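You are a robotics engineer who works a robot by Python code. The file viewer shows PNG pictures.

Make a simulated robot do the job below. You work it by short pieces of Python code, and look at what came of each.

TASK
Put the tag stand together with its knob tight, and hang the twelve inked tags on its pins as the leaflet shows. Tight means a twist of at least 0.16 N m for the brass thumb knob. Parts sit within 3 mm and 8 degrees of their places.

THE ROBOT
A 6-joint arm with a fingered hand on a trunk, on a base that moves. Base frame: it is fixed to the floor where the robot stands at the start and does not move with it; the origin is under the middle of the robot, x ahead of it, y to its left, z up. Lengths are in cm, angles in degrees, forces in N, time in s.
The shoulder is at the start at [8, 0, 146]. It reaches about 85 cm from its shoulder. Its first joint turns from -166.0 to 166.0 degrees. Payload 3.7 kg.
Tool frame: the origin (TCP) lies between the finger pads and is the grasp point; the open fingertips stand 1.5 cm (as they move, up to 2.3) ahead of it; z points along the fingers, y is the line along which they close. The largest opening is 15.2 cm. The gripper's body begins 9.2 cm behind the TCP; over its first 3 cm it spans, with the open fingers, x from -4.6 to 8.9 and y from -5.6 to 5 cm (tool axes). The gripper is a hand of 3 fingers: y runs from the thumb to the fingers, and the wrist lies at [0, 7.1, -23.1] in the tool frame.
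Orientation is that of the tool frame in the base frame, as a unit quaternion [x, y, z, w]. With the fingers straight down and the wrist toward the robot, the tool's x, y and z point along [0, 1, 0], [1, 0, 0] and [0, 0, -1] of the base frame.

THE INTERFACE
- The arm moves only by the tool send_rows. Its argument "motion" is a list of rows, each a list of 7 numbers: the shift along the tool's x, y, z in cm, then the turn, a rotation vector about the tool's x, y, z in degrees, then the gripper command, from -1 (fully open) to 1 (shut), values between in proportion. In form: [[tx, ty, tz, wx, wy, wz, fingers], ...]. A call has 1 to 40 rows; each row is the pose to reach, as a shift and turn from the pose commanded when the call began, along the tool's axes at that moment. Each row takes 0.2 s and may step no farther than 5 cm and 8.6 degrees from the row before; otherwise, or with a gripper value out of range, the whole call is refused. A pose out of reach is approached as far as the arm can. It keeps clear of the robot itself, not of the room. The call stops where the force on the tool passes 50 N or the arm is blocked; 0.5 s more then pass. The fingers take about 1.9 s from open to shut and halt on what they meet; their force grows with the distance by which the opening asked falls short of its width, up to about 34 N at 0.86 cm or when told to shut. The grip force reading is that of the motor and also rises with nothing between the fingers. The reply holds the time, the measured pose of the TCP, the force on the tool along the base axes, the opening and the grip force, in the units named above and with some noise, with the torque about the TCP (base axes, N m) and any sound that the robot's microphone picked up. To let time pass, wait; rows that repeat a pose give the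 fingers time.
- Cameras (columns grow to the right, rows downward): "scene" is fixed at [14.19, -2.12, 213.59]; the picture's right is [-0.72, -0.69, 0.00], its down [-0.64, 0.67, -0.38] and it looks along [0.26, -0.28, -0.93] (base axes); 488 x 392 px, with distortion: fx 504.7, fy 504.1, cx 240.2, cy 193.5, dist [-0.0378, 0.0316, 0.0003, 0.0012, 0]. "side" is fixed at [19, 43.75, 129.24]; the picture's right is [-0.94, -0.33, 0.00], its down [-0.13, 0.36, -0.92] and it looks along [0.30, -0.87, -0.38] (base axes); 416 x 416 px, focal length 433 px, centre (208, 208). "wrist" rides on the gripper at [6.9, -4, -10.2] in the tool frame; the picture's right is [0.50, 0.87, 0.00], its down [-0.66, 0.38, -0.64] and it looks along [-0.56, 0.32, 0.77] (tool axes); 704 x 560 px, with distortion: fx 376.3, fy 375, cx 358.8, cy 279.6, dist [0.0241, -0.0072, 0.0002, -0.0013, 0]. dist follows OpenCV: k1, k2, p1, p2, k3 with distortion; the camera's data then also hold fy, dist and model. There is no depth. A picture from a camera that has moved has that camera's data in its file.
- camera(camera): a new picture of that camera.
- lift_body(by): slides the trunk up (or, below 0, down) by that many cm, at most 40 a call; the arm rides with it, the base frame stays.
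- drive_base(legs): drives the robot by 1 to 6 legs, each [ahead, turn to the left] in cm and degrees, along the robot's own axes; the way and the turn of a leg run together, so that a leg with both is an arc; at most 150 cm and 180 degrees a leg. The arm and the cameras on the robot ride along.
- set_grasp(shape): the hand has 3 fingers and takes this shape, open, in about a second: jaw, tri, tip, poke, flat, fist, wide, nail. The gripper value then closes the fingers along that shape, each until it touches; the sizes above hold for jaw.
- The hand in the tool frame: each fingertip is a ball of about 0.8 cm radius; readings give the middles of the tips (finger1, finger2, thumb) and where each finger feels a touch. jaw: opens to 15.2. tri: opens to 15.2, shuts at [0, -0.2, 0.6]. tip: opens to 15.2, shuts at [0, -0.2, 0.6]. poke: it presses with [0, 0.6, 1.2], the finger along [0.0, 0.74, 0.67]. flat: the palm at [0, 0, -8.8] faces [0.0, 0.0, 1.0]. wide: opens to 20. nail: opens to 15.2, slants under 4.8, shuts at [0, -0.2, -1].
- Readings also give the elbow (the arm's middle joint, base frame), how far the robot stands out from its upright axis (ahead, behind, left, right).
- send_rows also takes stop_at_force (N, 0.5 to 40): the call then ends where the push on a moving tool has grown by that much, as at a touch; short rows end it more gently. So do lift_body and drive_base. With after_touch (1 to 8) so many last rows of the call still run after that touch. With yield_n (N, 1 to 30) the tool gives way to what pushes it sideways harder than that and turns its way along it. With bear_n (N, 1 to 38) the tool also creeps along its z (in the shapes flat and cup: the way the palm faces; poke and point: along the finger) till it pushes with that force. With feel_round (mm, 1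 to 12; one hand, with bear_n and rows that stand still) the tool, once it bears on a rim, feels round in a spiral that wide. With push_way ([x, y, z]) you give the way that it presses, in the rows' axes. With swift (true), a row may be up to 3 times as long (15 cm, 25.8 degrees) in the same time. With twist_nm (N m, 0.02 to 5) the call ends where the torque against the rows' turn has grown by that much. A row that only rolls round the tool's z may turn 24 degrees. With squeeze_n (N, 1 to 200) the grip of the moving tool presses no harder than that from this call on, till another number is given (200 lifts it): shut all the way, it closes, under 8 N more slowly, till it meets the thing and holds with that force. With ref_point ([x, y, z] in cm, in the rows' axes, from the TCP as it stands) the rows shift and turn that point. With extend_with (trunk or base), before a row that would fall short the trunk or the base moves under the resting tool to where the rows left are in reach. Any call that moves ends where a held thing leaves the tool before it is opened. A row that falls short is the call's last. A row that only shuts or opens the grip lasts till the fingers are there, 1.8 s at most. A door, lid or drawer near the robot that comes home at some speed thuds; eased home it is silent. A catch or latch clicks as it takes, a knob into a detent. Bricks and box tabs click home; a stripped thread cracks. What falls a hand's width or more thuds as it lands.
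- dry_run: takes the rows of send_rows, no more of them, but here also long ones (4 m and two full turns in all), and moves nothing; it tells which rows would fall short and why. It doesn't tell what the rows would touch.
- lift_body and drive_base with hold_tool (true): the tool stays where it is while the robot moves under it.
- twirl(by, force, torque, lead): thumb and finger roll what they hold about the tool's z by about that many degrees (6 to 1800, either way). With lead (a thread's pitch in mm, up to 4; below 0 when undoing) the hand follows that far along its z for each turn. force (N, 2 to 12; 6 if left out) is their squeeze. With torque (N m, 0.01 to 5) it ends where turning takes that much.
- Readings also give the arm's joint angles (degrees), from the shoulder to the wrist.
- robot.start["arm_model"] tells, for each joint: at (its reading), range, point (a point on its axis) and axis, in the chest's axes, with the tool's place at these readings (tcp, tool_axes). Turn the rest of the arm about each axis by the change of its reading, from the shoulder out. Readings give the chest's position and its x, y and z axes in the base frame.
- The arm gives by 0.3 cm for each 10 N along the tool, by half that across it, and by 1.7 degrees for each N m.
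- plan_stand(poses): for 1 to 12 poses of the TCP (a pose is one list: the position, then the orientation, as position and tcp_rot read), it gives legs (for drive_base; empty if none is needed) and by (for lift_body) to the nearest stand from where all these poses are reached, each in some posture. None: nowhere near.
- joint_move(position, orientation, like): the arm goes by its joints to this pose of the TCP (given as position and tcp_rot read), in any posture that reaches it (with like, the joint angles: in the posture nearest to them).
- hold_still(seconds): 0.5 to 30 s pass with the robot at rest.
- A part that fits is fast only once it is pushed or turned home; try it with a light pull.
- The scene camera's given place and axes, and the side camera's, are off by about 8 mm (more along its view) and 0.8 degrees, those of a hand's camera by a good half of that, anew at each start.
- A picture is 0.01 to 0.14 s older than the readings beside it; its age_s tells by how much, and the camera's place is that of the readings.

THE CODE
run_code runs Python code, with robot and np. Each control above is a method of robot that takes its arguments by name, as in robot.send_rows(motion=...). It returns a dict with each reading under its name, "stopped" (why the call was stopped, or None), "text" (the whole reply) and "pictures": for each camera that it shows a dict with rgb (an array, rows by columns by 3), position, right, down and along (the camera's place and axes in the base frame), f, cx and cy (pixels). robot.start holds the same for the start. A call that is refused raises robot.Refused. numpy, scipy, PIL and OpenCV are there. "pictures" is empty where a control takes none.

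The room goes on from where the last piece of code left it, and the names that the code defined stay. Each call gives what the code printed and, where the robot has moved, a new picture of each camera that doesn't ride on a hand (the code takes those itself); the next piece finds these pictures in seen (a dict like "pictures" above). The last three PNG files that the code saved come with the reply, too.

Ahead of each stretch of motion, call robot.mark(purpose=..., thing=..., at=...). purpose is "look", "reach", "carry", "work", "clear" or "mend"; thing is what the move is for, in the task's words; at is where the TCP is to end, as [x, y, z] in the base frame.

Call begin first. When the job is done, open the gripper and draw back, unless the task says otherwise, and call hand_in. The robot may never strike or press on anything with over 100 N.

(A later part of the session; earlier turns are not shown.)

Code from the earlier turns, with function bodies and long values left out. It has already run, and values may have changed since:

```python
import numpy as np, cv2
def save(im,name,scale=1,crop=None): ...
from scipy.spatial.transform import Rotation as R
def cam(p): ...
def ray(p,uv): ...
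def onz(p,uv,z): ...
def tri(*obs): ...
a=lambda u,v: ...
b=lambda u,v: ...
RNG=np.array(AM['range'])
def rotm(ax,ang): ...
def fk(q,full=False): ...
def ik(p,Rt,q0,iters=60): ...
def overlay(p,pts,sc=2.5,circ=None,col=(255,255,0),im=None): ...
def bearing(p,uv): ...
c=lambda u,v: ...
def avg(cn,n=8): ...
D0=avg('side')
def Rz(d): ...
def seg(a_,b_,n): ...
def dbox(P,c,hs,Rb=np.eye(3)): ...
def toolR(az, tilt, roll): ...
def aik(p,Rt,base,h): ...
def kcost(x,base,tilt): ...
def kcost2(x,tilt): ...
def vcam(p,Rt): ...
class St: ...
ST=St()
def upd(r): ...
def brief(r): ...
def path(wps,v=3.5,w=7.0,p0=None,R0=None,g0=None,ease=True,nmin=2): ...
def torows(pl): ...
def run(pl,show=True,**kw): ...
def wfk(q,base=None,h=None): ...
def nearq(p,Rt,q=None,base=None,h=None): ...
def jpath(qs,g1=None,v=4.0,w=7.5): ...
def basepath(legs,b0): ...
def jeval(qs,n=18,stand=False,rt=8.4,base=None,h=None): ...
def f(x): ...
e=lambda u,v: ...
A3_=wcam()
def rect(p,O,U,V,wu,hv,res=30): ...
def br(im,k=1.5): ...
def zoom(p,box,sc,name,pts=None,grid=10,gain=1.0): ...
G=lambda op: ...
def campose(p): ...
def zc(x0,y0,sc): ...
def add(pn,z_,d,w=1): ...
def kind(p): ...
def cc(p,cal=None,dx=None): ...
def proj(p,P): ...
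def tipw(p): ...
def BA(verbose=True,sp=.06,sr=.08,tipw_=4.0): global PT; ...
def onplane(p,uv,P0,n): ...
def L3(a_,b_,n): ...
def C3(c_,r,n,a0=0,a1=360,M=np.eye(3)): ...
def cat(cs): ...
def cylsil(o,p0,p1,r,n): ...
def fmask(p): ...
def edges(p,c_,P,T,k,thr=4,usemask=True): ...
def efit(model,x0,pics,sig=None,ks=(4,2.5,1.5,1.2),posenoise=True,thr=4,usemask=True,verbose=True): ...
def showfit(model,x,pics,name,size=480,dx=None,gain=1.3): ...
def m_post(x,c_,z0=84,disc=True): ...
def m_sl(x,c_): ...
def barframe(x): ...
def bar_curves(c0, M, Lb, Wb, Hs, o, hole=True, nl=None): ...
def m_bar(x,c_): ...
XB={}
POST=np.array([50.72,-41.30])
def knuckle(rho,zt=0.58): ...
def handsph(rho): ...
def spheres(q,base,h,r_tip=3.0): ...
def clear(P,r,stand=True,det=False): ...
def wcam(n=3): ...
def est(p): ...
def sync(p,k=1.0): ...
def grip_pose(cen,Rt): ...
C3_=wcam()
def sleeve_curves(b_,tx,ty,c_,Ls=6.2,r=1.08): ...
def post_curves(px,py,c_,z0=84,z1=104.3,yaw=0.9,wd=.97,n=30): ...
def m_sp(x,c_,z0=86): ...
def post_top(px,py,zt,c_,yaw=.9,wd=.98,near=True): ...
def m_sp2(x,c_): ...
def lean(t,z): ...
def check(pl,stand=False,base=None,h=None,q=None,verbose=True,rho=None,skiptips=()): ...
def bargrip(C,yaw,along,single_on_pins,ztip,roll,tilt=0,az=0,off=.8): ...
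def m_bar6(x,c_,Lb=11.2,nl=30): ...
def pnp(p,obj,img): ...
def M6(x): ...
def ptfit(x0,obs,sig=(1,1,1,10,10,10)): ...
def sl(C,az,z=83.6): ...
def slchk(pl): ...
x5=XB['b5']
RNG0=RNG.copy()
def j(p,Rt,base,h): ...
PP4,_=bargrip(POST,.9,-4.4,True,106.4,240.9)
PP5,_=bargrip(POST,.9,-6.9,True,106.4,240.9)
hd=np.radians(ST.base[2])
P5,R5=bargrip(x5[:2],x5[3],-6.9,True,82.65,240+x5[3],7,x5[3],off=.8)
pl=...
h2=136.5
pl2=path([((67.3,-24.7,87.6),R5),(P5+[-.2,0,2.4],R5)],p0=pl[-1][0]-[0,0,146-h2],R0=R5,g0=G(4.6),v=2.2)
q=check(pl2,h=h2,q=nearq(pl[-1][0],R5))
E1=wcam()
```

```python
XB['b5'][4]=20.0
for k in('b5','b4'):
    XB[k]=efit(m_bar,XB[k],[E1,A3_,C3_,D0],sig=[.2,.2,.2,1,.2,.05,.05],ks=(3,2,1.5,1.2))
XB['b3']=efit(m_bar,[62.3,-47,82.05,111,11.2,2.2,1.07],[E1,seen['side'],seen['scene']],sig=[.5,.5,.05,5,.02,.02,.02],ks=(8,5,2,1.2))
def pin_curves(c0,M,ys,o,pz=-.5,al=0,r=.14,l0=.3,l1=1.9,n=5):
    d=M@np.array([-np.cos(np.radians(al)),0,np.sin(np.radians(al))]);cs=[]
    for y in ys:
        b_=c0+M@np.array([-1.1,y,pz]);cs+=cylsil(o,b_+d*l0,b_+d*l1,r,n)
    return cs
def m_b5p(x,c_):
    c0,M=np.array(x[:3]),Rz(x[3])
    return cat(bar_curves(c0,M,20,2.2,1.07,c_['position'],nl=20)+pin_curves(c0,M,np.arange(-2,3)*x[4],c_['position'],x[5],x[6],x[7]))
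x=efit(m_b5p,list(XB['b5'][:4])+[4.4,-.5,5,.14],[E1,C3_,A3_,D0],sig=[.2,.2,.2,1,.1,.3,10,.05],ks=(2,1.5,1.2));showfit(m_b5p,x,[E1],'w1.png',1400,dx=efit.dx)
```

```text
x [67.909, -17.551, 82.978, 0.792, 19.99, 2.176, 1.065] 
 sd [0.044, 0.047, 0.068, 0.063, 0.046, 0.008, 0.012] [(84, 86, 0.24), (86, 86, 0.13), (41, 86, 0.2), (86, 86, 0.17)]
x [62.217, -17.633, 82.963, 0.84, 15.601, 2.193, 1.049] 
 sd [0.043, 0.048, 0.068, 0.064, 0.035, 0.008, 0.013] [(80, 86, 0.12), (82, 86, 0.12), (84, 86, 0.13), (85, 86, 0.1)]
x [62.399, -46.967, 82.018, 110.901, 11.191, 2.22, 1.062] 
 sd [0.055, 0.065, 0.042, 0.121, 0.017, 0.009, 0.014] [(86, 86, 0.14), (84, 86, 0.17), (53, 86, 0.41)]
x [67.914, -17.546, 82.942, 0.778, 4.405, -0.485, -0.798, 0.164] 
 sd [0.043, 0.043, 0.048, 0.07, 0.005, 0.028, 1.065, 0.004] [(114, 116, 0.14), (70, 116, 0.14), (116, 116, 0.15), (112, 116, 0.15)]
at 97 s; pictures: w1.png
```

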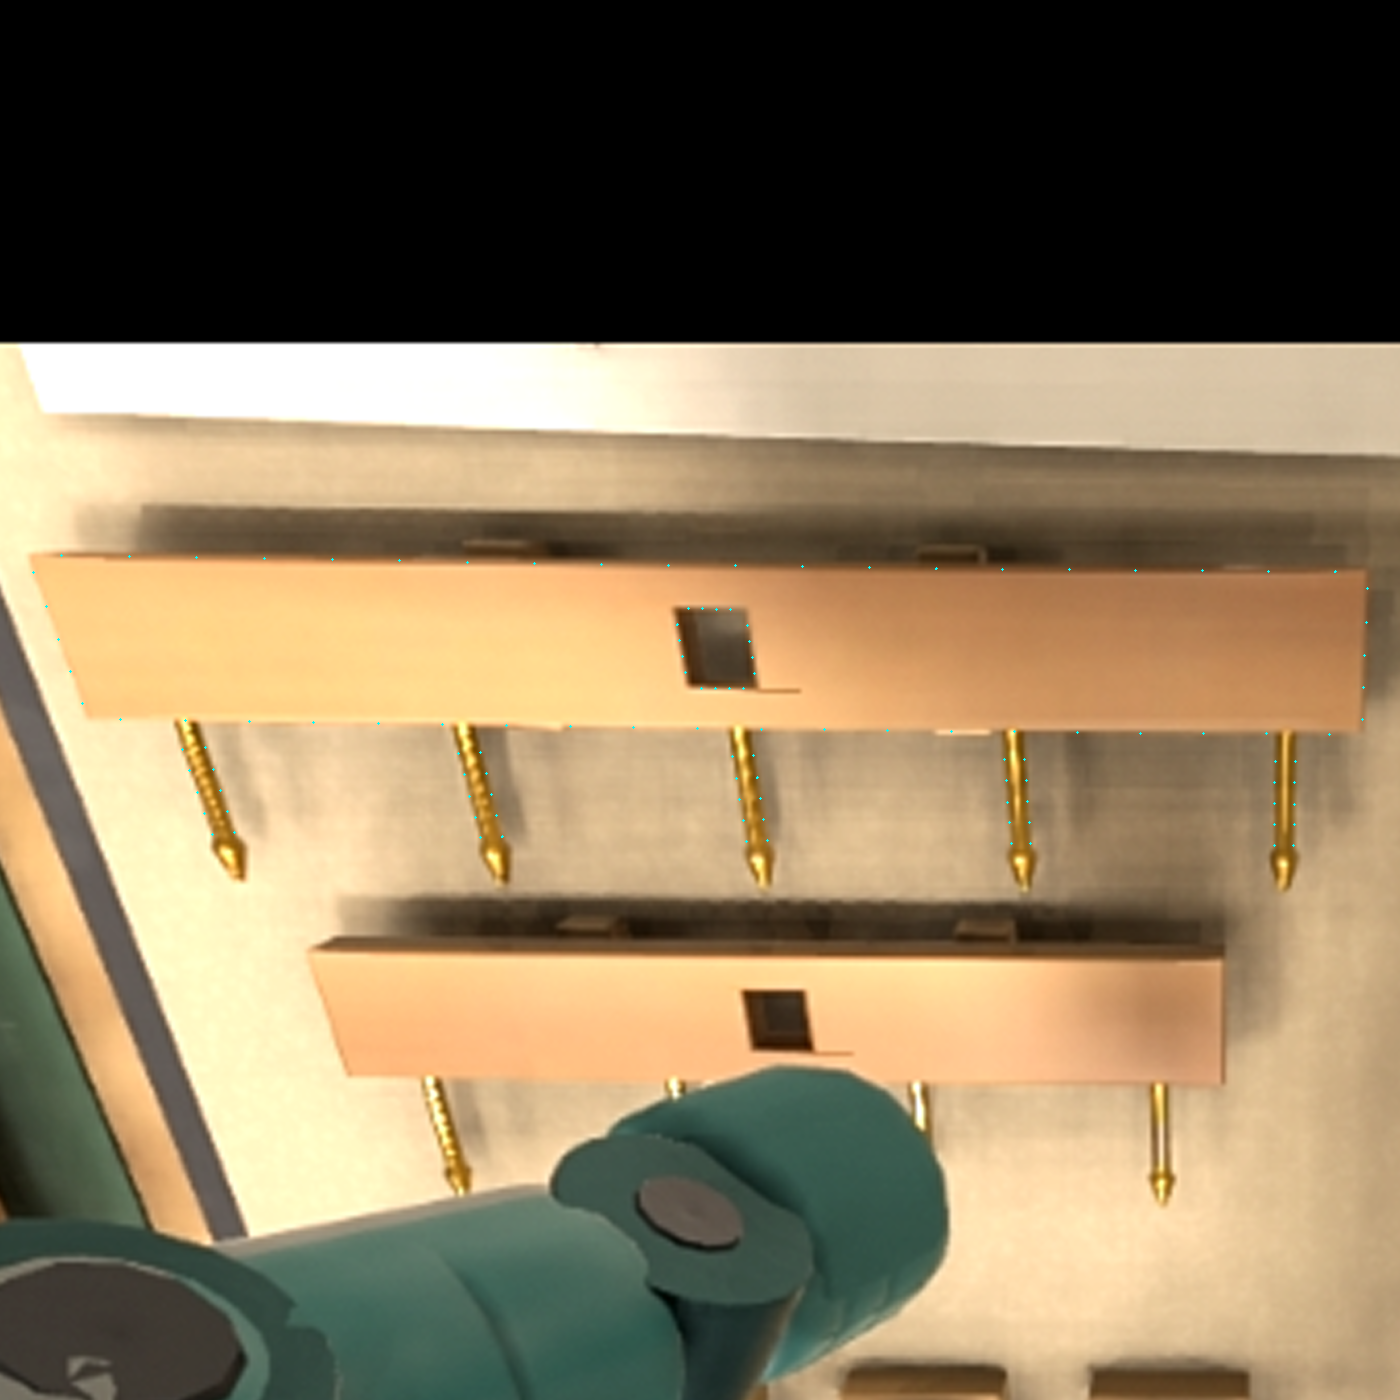

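```python
x5=x.copy();P5,R5=bargrip(x5[:2],x5[3],-6.95,True,82.57,240+x5[3],7,x5[3],off=.85)
sync(E1,.8)
def lift(by,**kw):
    h0=ST.h;r=upd(robot.lift_body(by=float(by),**kw))
    if not kw.get('hold_tool'): ST.cp=ST.cp+[0,0,ST.h-h0]
    print('lift',r['stopped'],ST.h,ST.p,(ST.p-ST.cp).round(2));return r
lift(-9.0)
pl2=path([((67.3,-24.7,87.6),R5),(P5+[-.15,0,2.2],R5)],v=2.2);check(pl2)
run(pl2);E2=wcam();save(E2['rgb'],'w1.png',1.5)
def m_bp(n,nl=30):
    Lb=2.4+4.4*(n-1);ys=(np.arange(n)-(n-1)/2)*4.4
    def f(x,c_):
        c0,M=np.array(x[:3]),M6(x)
        return cat(bar_curves(c0,M,Lb,2.19,1.07,c_['position'],nl=nl)+pin_curves(c0,M,ys,c_['position'],-.5,0,.16,.6,1.9))
    return f
x=efit(m_bp(5),list(x5[:4])+[0,0],[E2],sig=[.3,.3,.05,1,.1,.1],ks=(6,3,1.5),posenoise=False);print(est(E2)[0],campose(E2)[0])
```

```text
lift None 137.24 [ 63.68 -25.36  90.25] [-0.14 -0.   -0.  ]
6 rows; qmin [-29.  28.   0.  50.  34. -77. 110.] qmax [-29.  38.   0.  77.  37. -62. 121.] end [-29.  38.   0.  50.  37. -62. 110.] 
   {'easel': (1.4, 20, 4), 'table': (2.5, 39, 5), 'strutL': (2.4, 44, 5), 'strutLu': (4.1, 44, 5)}
{'stopped': None, 'time_s': 99.7, 'position': [68.6, -24.79, 85.3], 'contact_force': [0.4, 0.2, 0.2], 'moment': [-0.02, -0.01, 0.01], 'opening': 4.51, 'grasp_force': 0.0, 'fingertips': [[2.69, 1.55, 0.59], [-2.65, 1.6, 0.7], [-0.03, -3.1, 0.6]], 'joint angles': [-29.2, 37.9, 0.0, 49.4, 37.7, -62.2, 109.6], 'chest position': [5.58, -30.41, 137.23]}
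    joints allow a turn about the tool's z of: [40.0, -30.0]
  err [-0.03 -0.31 -0.07] [ 0.06 -0.04  0.35]
x [67.771, -17.543, 82.891, 0.469, 0.049, -0.028] 
 sd [0.014, 0.01, 0.021, 0.096, 0.098, 0.099] [(48, 136, 0.36)]
[ 68.62875508 -24.69989891  85.27536543] [ 68.65751016 -24.60979782  85.25073086]
at 100 s; pictures: scene, side, w1.png
```

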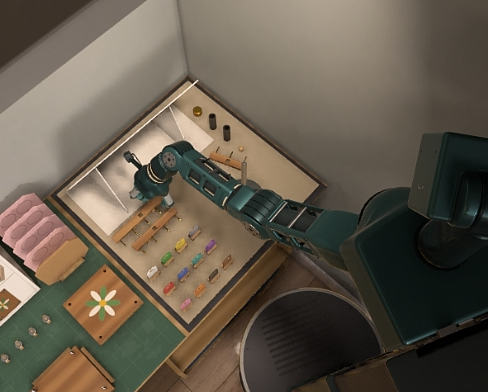

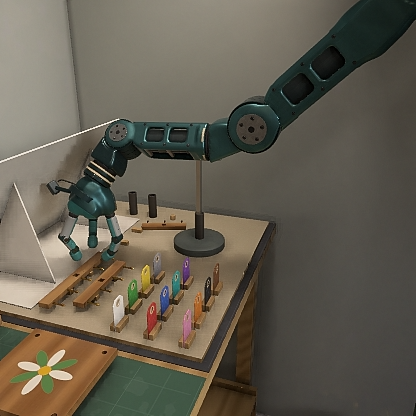

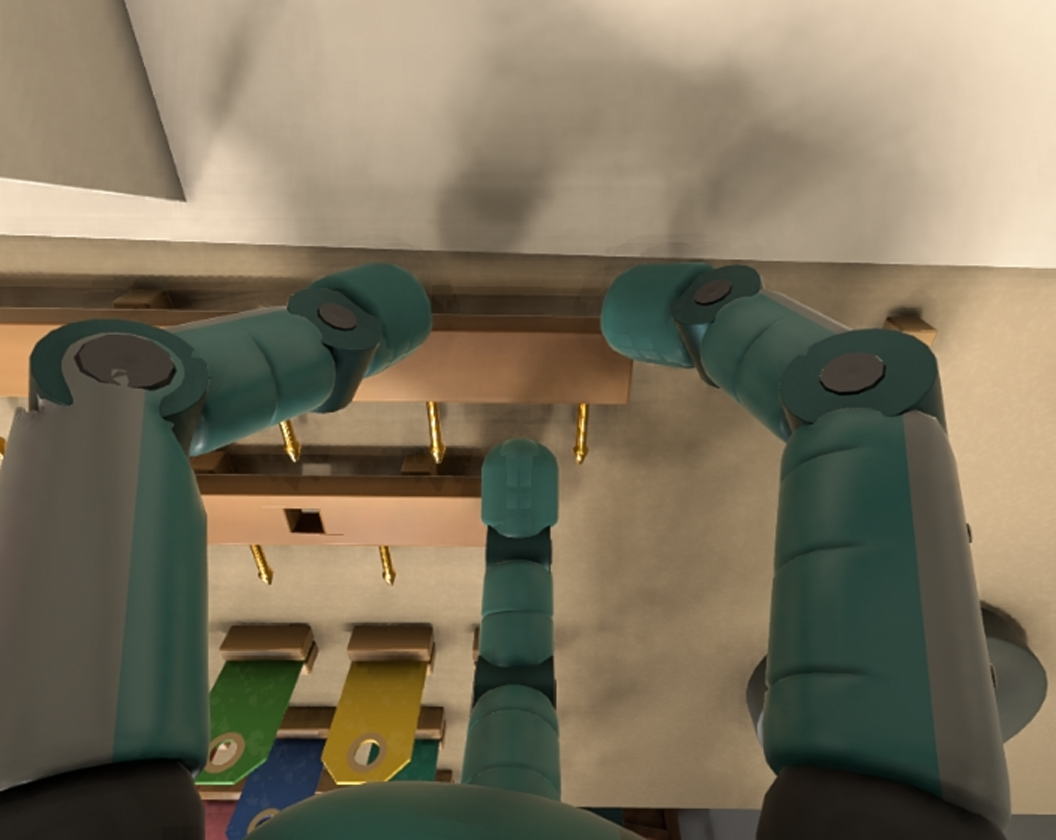

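```python
sync(E2,.8)
P5,R5=bargrip([67.83,-17.55],.75,-6.95,True,82.55,240.75,7,.75,off=.85)
r=run([(P5+[-.02*d,0,d],R5,G(4.6)) for d in (1.6,1.0,.5,.15,0)],stop_at_force=3)
if not r['stopped']:
    r=run([(ST.cp,ST.cR,1.0)]*2,squeeze_n=16)
E3=wcam();save(E3['rgb'],'w1.png',1.5)
```

```text
{'stopped': None, 'time_s': 101.3, 'position': [68.72, -24.42, 83.02], 'contact_force': [0.4, 0.3, 0.7], 'moment': [-0.01, 0.01, -0.03], 'opening': 4.55, 'grasp_force': 0.0, 'fingertips': [[2.69, 1.55, 0.59], [-2.7, 1.6, 0.62], [-0.03, -3.1, 0.6]], 'joint angles': [-29.5, 39.4, 0.0, 41.9, 39.6, -56.9, 105.9], 'chest position': [5.57, -30.43, 137.23]}
    touch: [-, [-4.61, 2.5, -0.25], -]
    joints allow a turn about the tool's z of: [40.0, -20.0]
  err [ 0.02  0.07 -0.13] [-0.03 -0.01  0.01]
{'stopped': None, 'time_s': 102.6, 'position': [68.71, -24.4, 83.0], 'contact_force': [0.6, 0.2, 0.2], 'moment': [0.0, 0.01, 0.03], 'opening': 2.2, 'grasp_force': 11.6, 'fingertips': [[1.87, 1.07, 0.61], [-2.41, 1.42, 0.65], [-0.01, -1.57, 0.69]], 'joint angles': [-29.6, 39.3, 0.0, 41.9, 39.6, -56.9, 105.9], 'chest position': [5.58, -30.41, 137.23]}
    mean force: [0.39, -0.11, 0.24]
    touch: [-, [-1.84, 1.13, 0.7], [-0.66, -1.23, 0.6]]
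    joints allow a turn about the tool's z of: [40.0, -20.0]
  err [ 0.01  0.09 -0.15] [ 0.12  0.08 -0.1 ]
at 103 s; pictures: scene, side, w1.png
```

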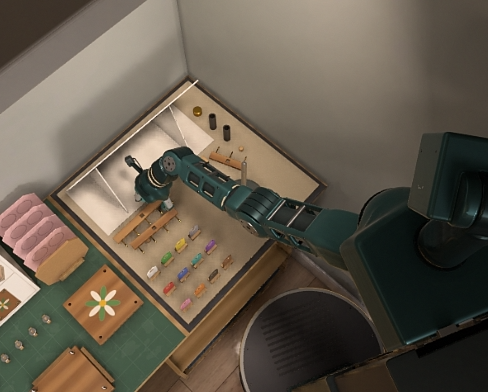

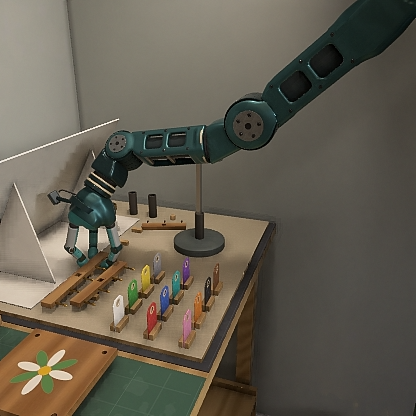

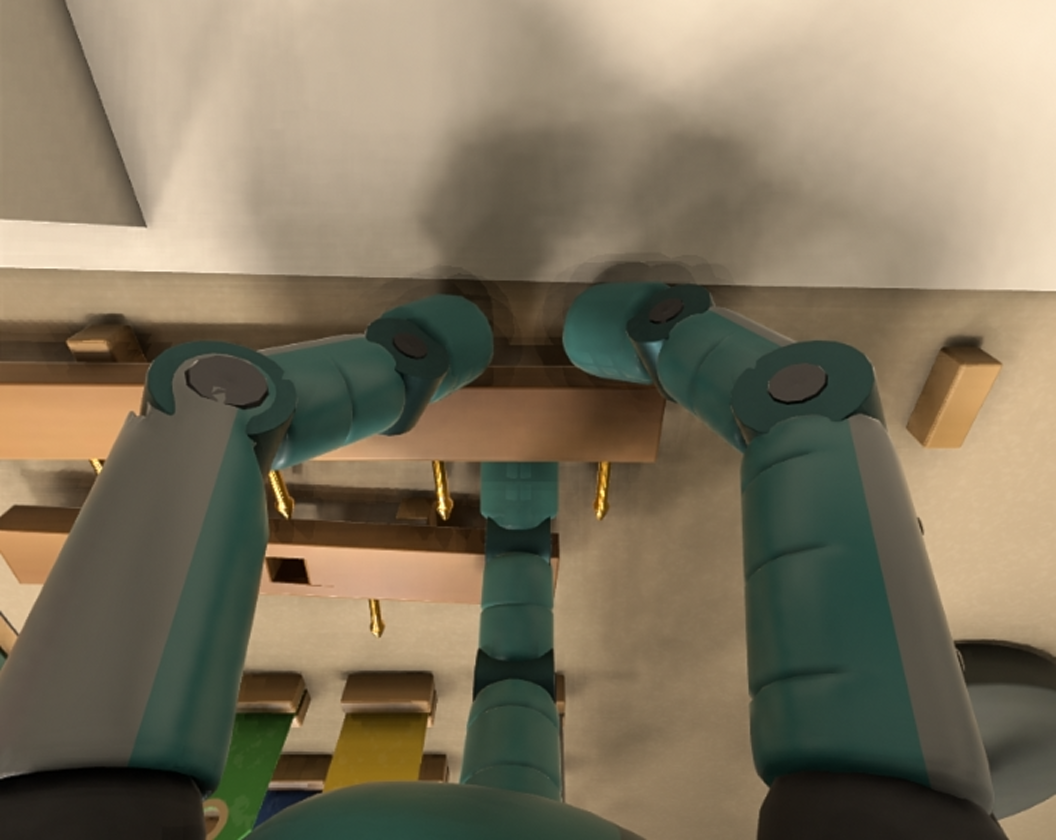

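```python
r=upd(robot.hold_still(seconds=0.5));brief(r)
E3=wcam();zoom(E3,(0,170,520,430),2.8,'w1.png',gain=1.3);D6=avg('side',4);zoom(D6,(30,220,150,320),9,'w2.png',gain=1.2);
```

```text
{'stopped': None, 'time_s': 103.1, 'position': [68.69, -24.41, 82.98], 'contact_force': [0.1, -0.5, 0.0], 'moment': [0.01, 0.01, 0.0], 'opening': 2.1, 'grasp_force': 16.0, 'fingertips': [[0.7, 0.44, 0.12], [-2.23, 1.24, 0.61], [0.0, -0.7, 0.27]], 'joint angles': [-29.5, 39.3, 0.0, 41.9, 39.6, -56.9, 105.9], 'chest position': [5.58, -30.42, 137.23]}
    mean force: [-0.14, -0.23, 0.02]
    touch: [[0.42, 0.27, 0.11], [-1.81, 1.0, 0.47], [-0.02, -0.52, 0.24]]
at 103 s; pictures: scene, side, w1.png, w2.png
```

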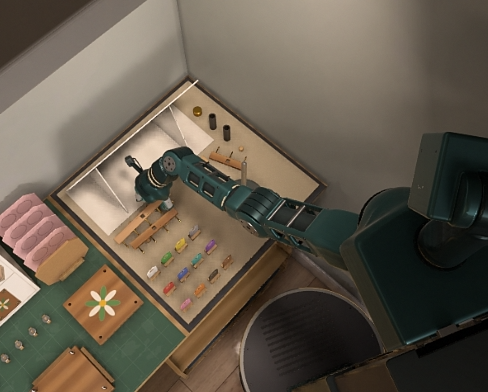

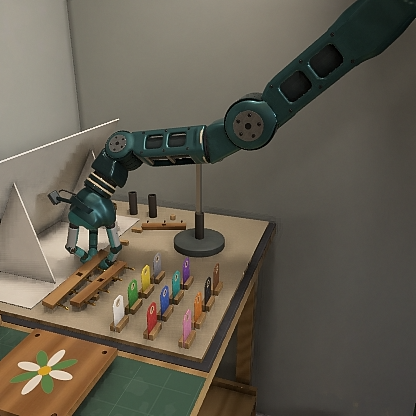

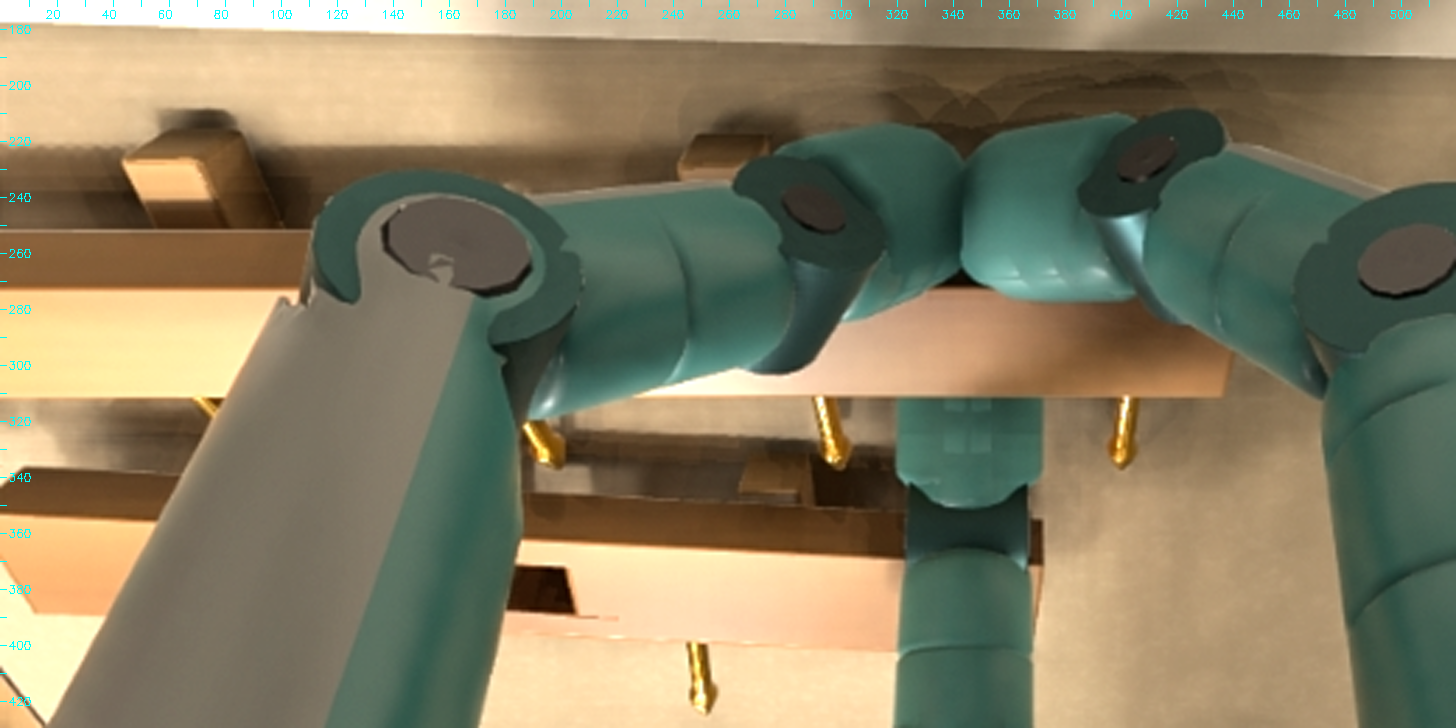

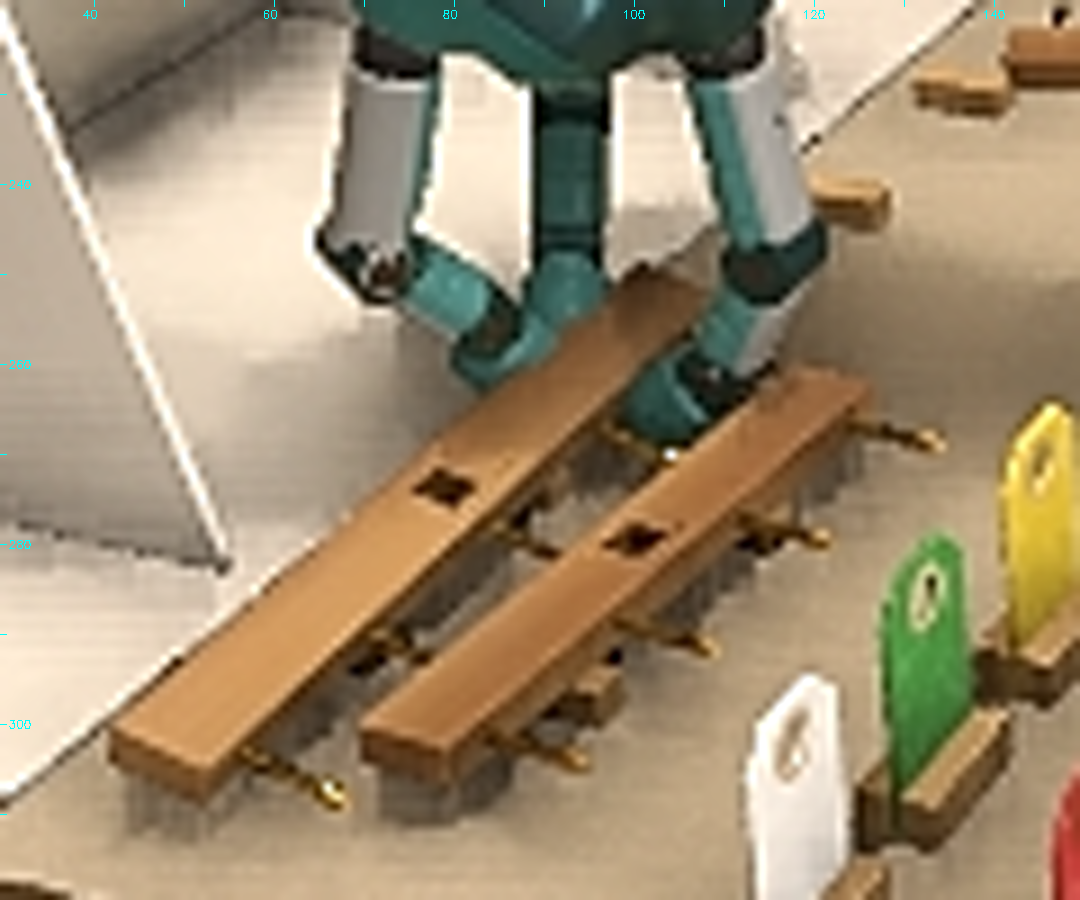

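```python
def m_bp(n,nl=30,side=True):
    Lb=2.4+4.4*(n-1);ys=(np.arange(n)-(n-1)/2)*4.4
    def f(x,c_):
        c0,M=np.array(x[:3]),M6(x);o=c_['position']
        cs=bar_curves(c0,M,Lb,2.19,1.07,o,nl=nl)+pin_curves(c0,M,ys,o,-.5,0,.16,.9,1.9)
        if side:
            sg=1 if kind(c_)=='w' and f.back else -1
            cs.append(L3(c0+M@[sg*1.095,-Lb/2,-1],c0+M@[sg*1.095,Lb/2,-1],nl))
        return cat(cs)
    f.back=True
    return f
zz=zc(0,170,2.8);z9=zc(30,220,9)
x=ptfit([67.2,-17.6,83.2,0,0,-15],[(E3,[-1.1,-10,0],zz(1226,396)),(E3,[-3.75,-8.8,-.5],zz(1122,468)),(E3,[-3.75,-4.4,-.5],zz(840,468)),(E3,[-3.75,0,-.5],zz(558,467)),(D6,[0,0,0],z9(444,486)),(D6,[1.1,10,0],z9(109,735)),(D6,[-1.1,10,0],z9(206,768)),(D6,[-3.75,8.8,-.5],z9(345,805))],sig=(2,2,2,20,20,40))
x=efit(m_bp(5),x,[E3,D6],sig=[.3,.3,.3,3,3,8],ks=(4,2.5,1.5));showfit(m_bp(5),x,[E3,D6],'w1.png',740,dx=efit.dx)
x4=efit(m_bp(4),list(XB['b4'][:3])+[-1,0,0],[E3,D6],sig=[.5,.5,.05,3,.2,.2],ks=(8,5,2.5,1.5))
```

```text
[ 67.3  -17.81  83.25   1.65  -0.74 -15.74] 1.0
x [67.209, -17.805, 83.235, 1.631, -0.407, -16.275] 
 sd [0.055, 0.056, 0.057, 0.112, 0.116, 0.391] [(49, 166, 0.36), (154, 166, 0.21)]
x [62.368, -17.671, 82.966, -3.012, -0.019, -0.188] 
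 sd [0.055, 0.057, 0.037, 0.113, 0.084, 0.161] [(75, 156, 0.19), (145, 156, 0.13)]
at 103 s; pictures: w1.png
```

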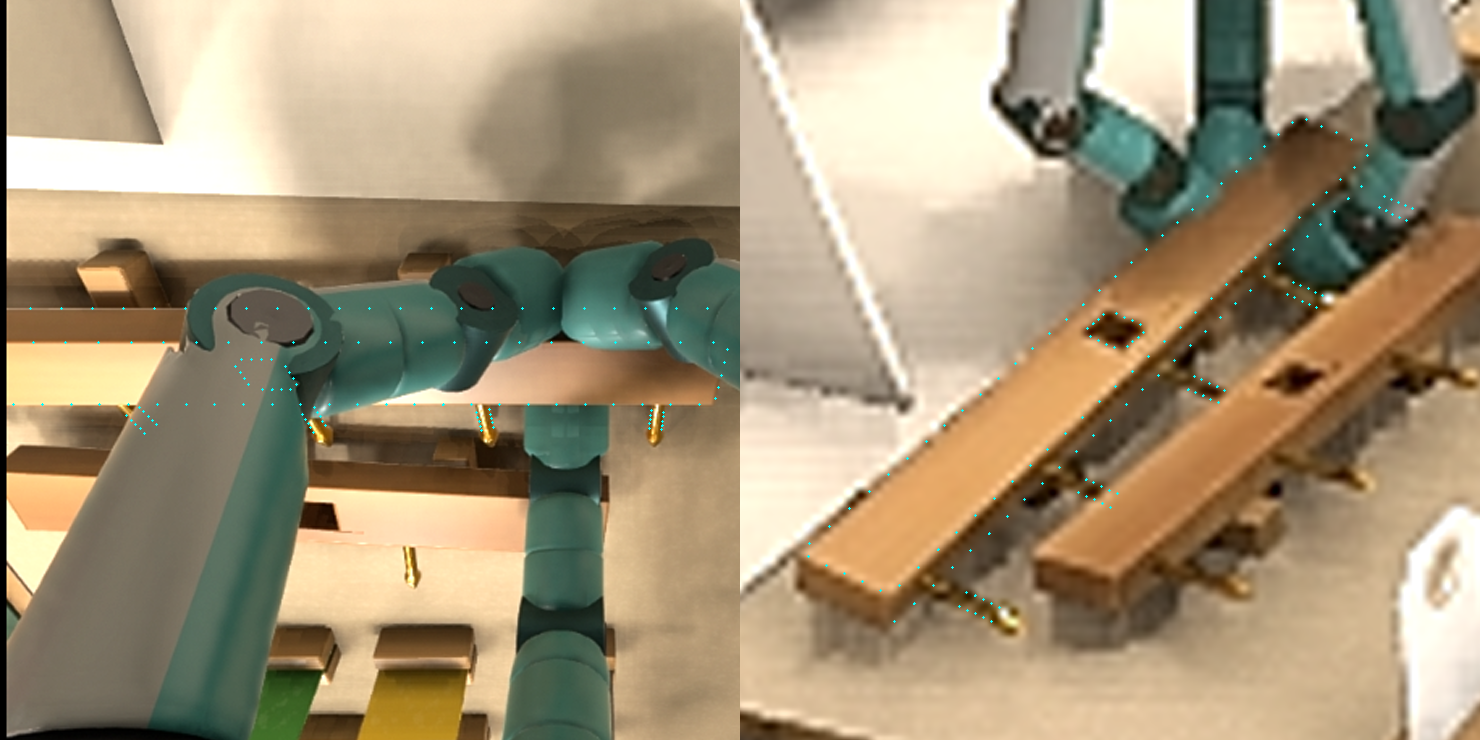

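```python
def inhand(x,p,dx=None):
    c_,Rc=campose(p);return Rc.T@(x[:3]-c_),Rc.T@M6(x)
def toworld(ih,c_,Rc):
    M=Rc@ih[1];yaw=np.degrees(np.arctan2(-M[0,1],M[1,1]));rv=np.degrees(R.from_matrix(Rz(yaw).T@M).as_rotvec());yaw+=rv[2]
    rv=np.degrees(R.from_matrix(Rz(yaw).T@M).as_rotvec())
    return np.r_[c_+Rc@ih[0],yaw,rv[:2]]
IH=inhand(x,E3);print(IH[0])
sync(E3,.7)
robot.mark(purpose='carry',thing='long bar (5 pins)',at=[51.5,-47.9,89.8])
Rb=rotm(np.array([0,1.,0]),np.radians(-8))@ST.cR
def lev(ih,c0,yaw=.9):
    Rt=Rz(yaw)@ih[1].T;return np.array(c0)-Rt@ih[0],Rt
pL,RL=lev(IH,[63.5,-18.5,91],1)
print(np.degrees(np.arccos(-RL[2,2])))
pl=path([(ST.cp+[0,0,1.2],ST.cR),(ST.cp+[-.6,0,3.5],ST.cR),(pL,RL)],v=1.6,w=4)
check(pl,rho=2.5)
run(pl);E4=wcam();D7=avg('side',4)
x=efit(m_bp(5),toworld(IH,*campose(E4)),[E4,D7],sig=[.3,.3,.3,3,3,8],ks=(8,4,2.5,1.5));showfit(m_bp(5),x,[E4,D7],'w1.png',740,dx=efit.dx)
```

```text
[-4.49280238 -5.01230688 -0.41379918]
9.395322643556115
9 rows; qmin [-30.  37.   0.  43.  34. -82. 106.] qmax [-29.  43.   0.  55.  39. -58. 125.] end [-29.  43.   0.  52.  34. -82. 125.] 
   {'easel': (0.2, 20, 5), 'table': (0.7, 39, 0), 'strutL': (2.7, 44, 0), 'strutLu': (4.4, 44, 1)}
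{'stopped': None, 'time_s': 105.4, 'position': [64.76, -25.02, 90.45], 'contact_force': [0.6, -0.1, -0.6], 'moment': [0.0, -0.02, 0.01], 'opening': 1.89, 'grasp_force': 15.3, 'fingertips': [[0.69, 0.36, 0.17], [-2.23, 1.24, 0.61], [-0.02, -0.72, 0.31]], 'joint angles': [-28.7, 42.9, 0.0, 52.8, 33.7, -82.1, 124.9], 'chest position': [5.58, -30.41, 137.23]}
    touch: [[0.46, 0.35, 0.23], [-1.75, 1.01, 0.5], [-0.13, -0.57, 0.18]]
    joints allow a turn about the tool's z of: [40.0, -30.0]
  err [-0.03  0.07  0.11] [-0.12 -0.16  0.16]
x [63.217, -18.269, 90.838, 3.463, -1.626, 0.751] 
 sd [0.056, 0.058, 0.055, 0.132, 0.102, 0.45] [(38, 166, 0.37), (151, 166, 0.28)]
at 105 s; pictures: scene, side, w1.png
```

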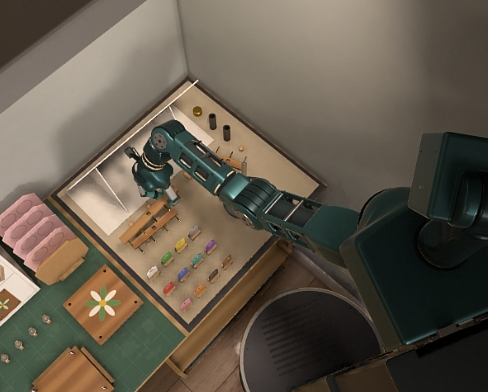

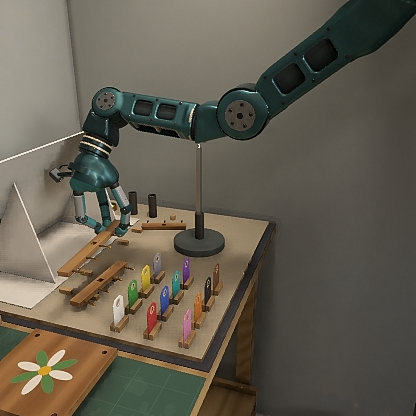

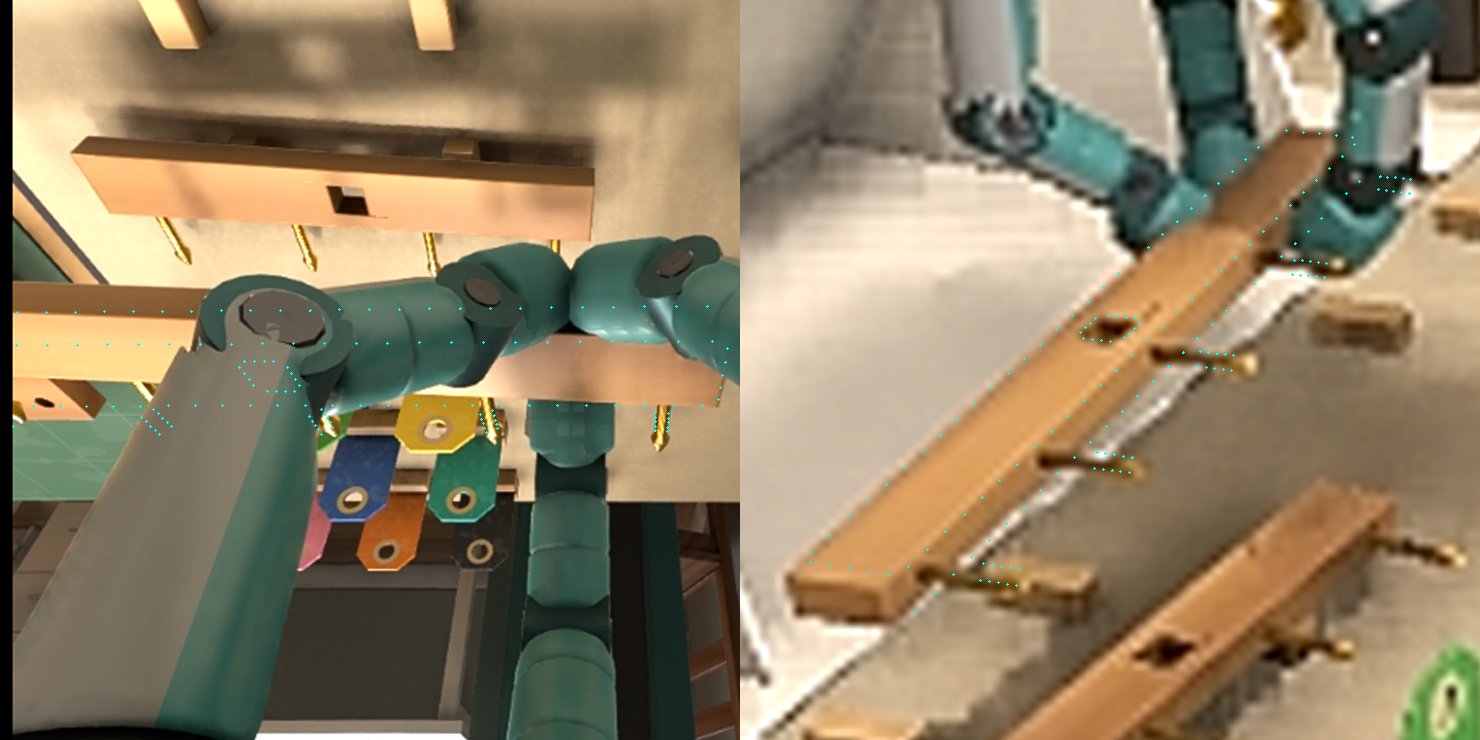

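```python
zoom(E4,(0,190,470,350),3.1,'w1.png',gain=1.2);zoom(D7,(45,205,135,290),12,'w2.png',gain=1.2);
```

```text
at 105 s; pictures: w1.png, w2.png
```

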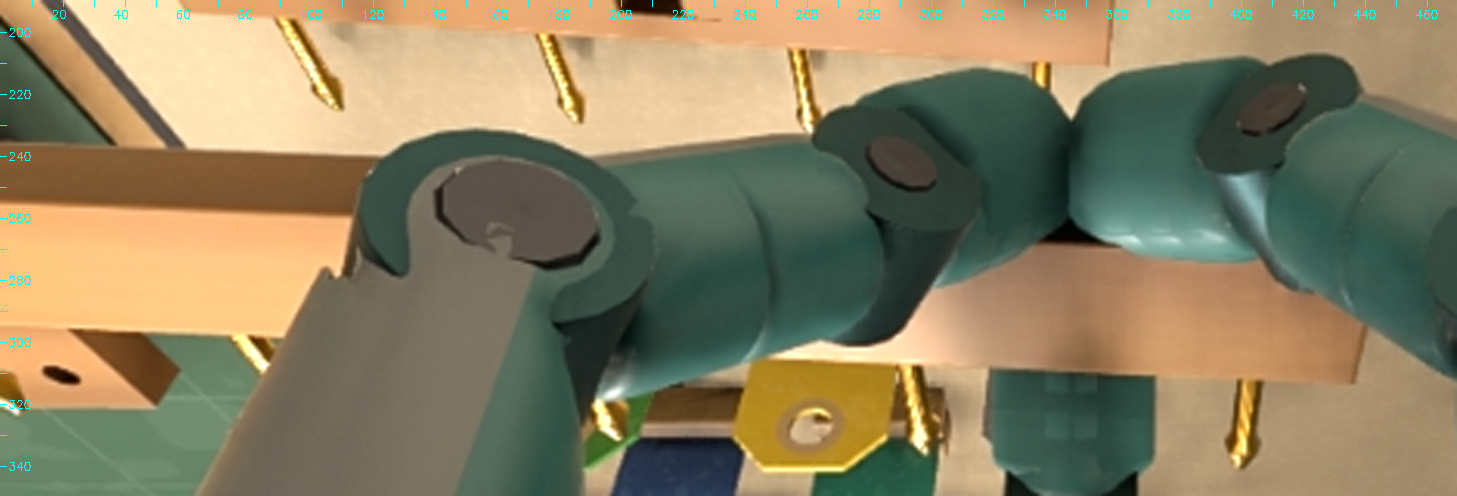

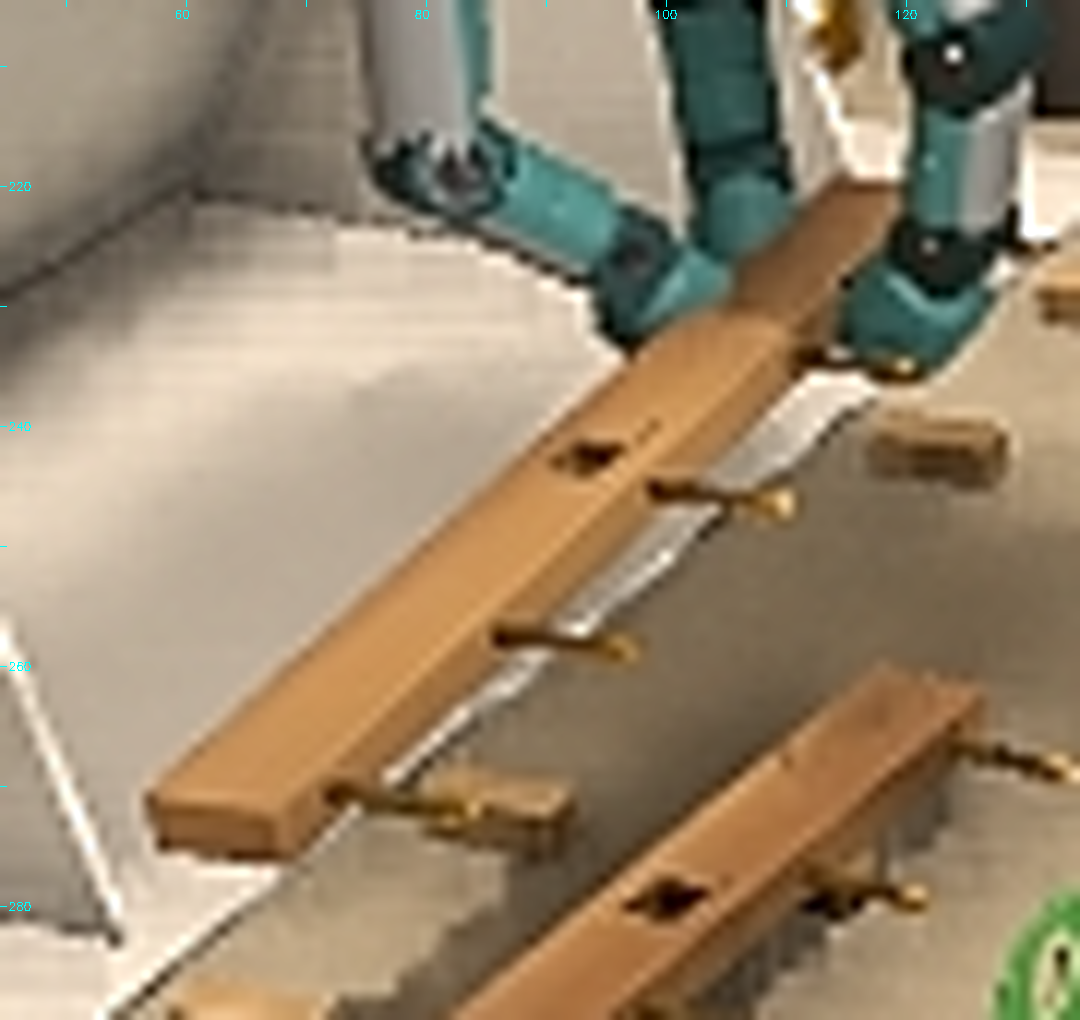

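```python
def gmask(p):
    c_=cc(p);tp,Rt=campose(p);m=np.zeros(p['rgb'].shape[:2],np.uint8)
    for t in p['tips']:
        rho=np.hypot(*t[:2]);d=np.r_[t[:2]/rho,0];kn=knuckle(rho,t[2]);f=lambda x:d*x[0]+[0,0,x[1]]
        P=np.vstack([seg(f([3.6,-7.5]),f(kn),12),seg(f(kn),f([rho+.35,t[2]-.35]),14)])@Rt.T+tp
        u=proj(c_,P);D=np.linalg.norm(P-c_['position'],axis=1);Z=(P-c_['position'])@c_['along']
        for uu,z,dd in zip(u,Z,D): cv2.circle(m,(int(uu[0]),int(uu[1])),int(376*1.08/z*np.sqrt(dd/z)),1,-1)
    return m>0
_fm=fmask
def fmask(p):
    if kind(p)!='w': return p.get('mask',np.zeros(p['rgb'].shape[:2],bool))
    if 'mask' not in p: p['mask']=_fm(p)|(gmask(p) if 'tips' in p else False)
    return p['mask']
zz=zc(0,190,3.1);z9=zc(45,205,12)
x=ptfit(x,[(E4,[-1.1,-10,0],zz(1355,382)),(E4,[-3.75,-8.8,-.5],zz(1241,469)),(E4,[-3.75,-4.4,-.5],zz(925,455)),(E4,[-3.75,0,-.5],zz(620,440)),(D7,[0,0,0],z9(590,455)),(D7,[1.1,10,0],z9(147,795)),(D7,[-1.1,10,0],z9(275,815)),(D7,[-3.75,8.8,-.5],z9(485,812))],sig=(2,2,2,20,20,40))
x=efit(m_bp(5),x,[E4,D7],sig=[.3,.3,.3,3,3,8],ks=(6,4,2.5,1.5));showfit(m_bp(5),x,[E4,D7],'w1.png',740,dx=efit.dx)
im=E4['rgb'].copy();im[fmask(E4)]//=3;save(im,'w2.png')
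```

```text
[ 63.51 -18.37  90.55   1.68  -3.45   3.3 ] 0.7
x [63.433, -18.389, 90.523, 1.368, -3.374, 2.782] 
 sd [0.056, 0.057, 0.055, 0.121, 0.087, 0.361] [(50, 166, 0.17), (154, 166, 0.22)]
at 105 s; pictures: w1.png, w2.png
```

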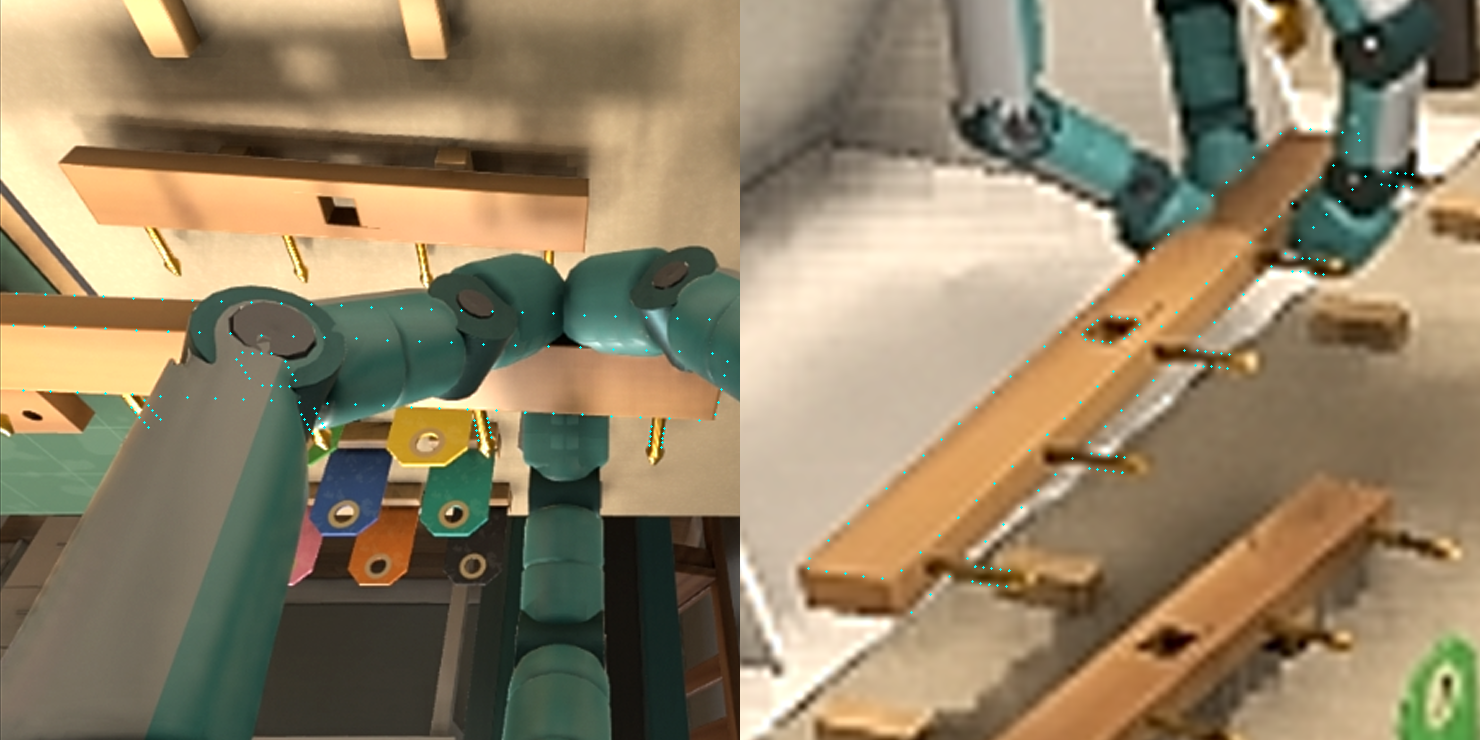

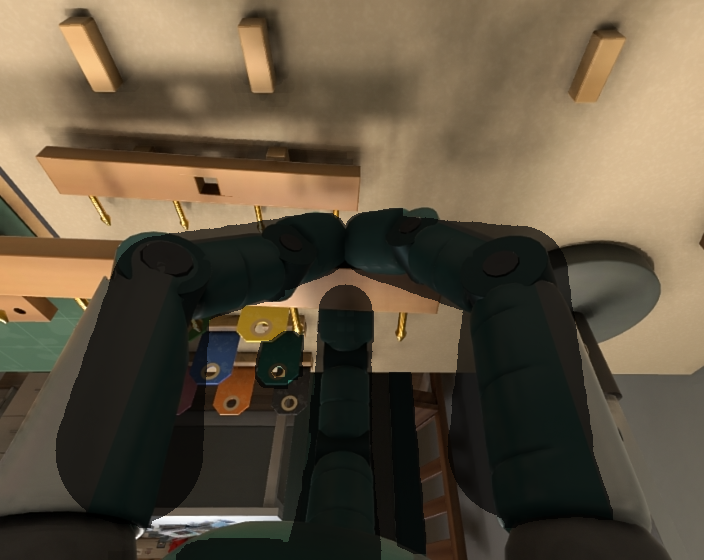

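```python
IH=inhand(x,E4)
pH,RH=lev(IH,[*POST,106.9]);print(pH,RH[:,2])
RNG[5]=[-180,180];RNG[6]=[-180,180]
hd=np.radians(ST.base[2]);b0=ST.base
for back in (0,4,6,8,10):
    b_=(b0[0]-back*np.cos(hd),b0[1]-back*np.sin(hd),b0[2]);print('back',back,j(pH,RH,b_,147.8),j(*lev(IH,[*POST,89.8]),b_,147.8))
for hdg in (-60,-70,-80,-90):
    b_=(b0[0],b0[1],hdg);print('hdg',hdg,j(pH,RH,b_,147.8),j(*lev(IH,[*POST,89.8]),b_,147.8))
RNG[:]=RNG0
```

```text
[ 51.95429983 -47.90690266 106.35176995] [-0.11536957  0.06178424 -0.9913993 ]
back 0 [4.0, 29.0, 0.0, 91.0, 46.0, -117.0, 116.0] [4.0, 27.0, 0.0, 56.0, 40.0, -90.0, 91.0]
back 4 [3.0, 35.0, 0.0, 78.0, 44.0, -113.0, 112.0] [3.0, 39.0, 0.0, 34.0, 40.0, -82.0, 84.0]
back 6 [3.0, 39.0, 0.0, 71.0, 43.0, -110.0, 109.0] None
back 8 [3.0, 43.0, 0.0, 63.0, 42.0, -107.0, 107.0] None
back 10 [3.0, 48.0, 0.0, 54.0, 41.0, -104.0, 103.0] None
hdg -60 [-36.0, 31.0, 0.0, 87.0, 44.0, -112.0, 119.0] [-36.0, 30.0, 0.0, 50.0, 41.0, -84.0, 93.0]
hdg -70 [-48.0, 32.0, 0.0, 84.0, 44.0, -110.0, 118.0] [-48.0, 33.0, 0.0, 46.0, 41.0, -82.0, 93.0]
hdg -80 [-59.0, 34.0, 0.0, 80.0, 43.0, -109.0, 118.0] [-59.0, 36.0, 0.0, 39.0, 41.0, -79.0, 92.0]
hdg -90 [-69.0, 36.0, 0.0, 76.0, 43.0, -107.0, 117.0] [-69.0, 42.0, 0.0, 28.0, 42.0, -74.0, 88.0]
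at 105 s; pictures: none, as the robot has not moved
```

```python
def safe(pl,lim=0.4,**kw):
    import io,contextlib
    b_=io.StringIO()
    with contextlib.redirect_stdout(b_): check(pl,**kw)
    t=b_.getvalue();print(t,end='')
    import re
    vals=[float(v) for k,v in re.findall(r"'(\w+)': \((-?[\d.]+),",t) if k!='table']
    assert 'no IK' not in t and 'jump' not in t and (not vals or min(vals)>=lim),'UNSAFE'
sync(E4,.7)
pl=path([lev(IH,[60,-21,92.5]),lev(IH,[57.5,-24.5,96.8])],v=2.5);safe(pl,rho=2)
run(pl,show=False)
lift(10.5)
def drive(legs,**kw):
    r=upd(robot.drive_base(legs=legs,**kw));ST.cp=ST.p.copy();ST.cR=ST.R.copy();print('drive',r['stopped'],np.round(ST.base,2),ST.p,ST.h,r['time_s']);return r
drive([[0,-39]],hold_tool=True)
E5=wcam();D8=avg('side',4)
x=efit(m_bp(5),toworld(IH,*campose(E5)),[E5,D8],sig=[.3,.3,.3,3,3,8],ks=(10,6,4,2.5,1.5));showfit(m_bp(5),x,[E5,D8],'w1.png',740,dx=efit.dx)
```

```text
7 rows; qmin [ -28.   31.    0.   57.   34. -102.  125.] qmax [-20.  41.   0.  87.  40. -84. 131.] end [ -20.   31.    0.   87.   40. -102.  131.] 
   {'easel': (0.9, 20, 0), 'post': (5.8, 11, 3)}
lift None 147.54 [ 58.83 -30.97 106.63] [0.1  0.14 0.07]
drive None [  5.67 -30.39 -63.7 ] [ 58.77 -30.11 106.64] 147.54 115.6
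x [57.472, -23.442, 106.902, 2.091, -1.409, 1.477] 
 sd [0.055, 0.059, 0.053, 0.116, 0.075, 0.321] [(50, 166, 0.25), (155, 166, 0.2)]
at 116 s; pictures: scene, side, w1.png
```

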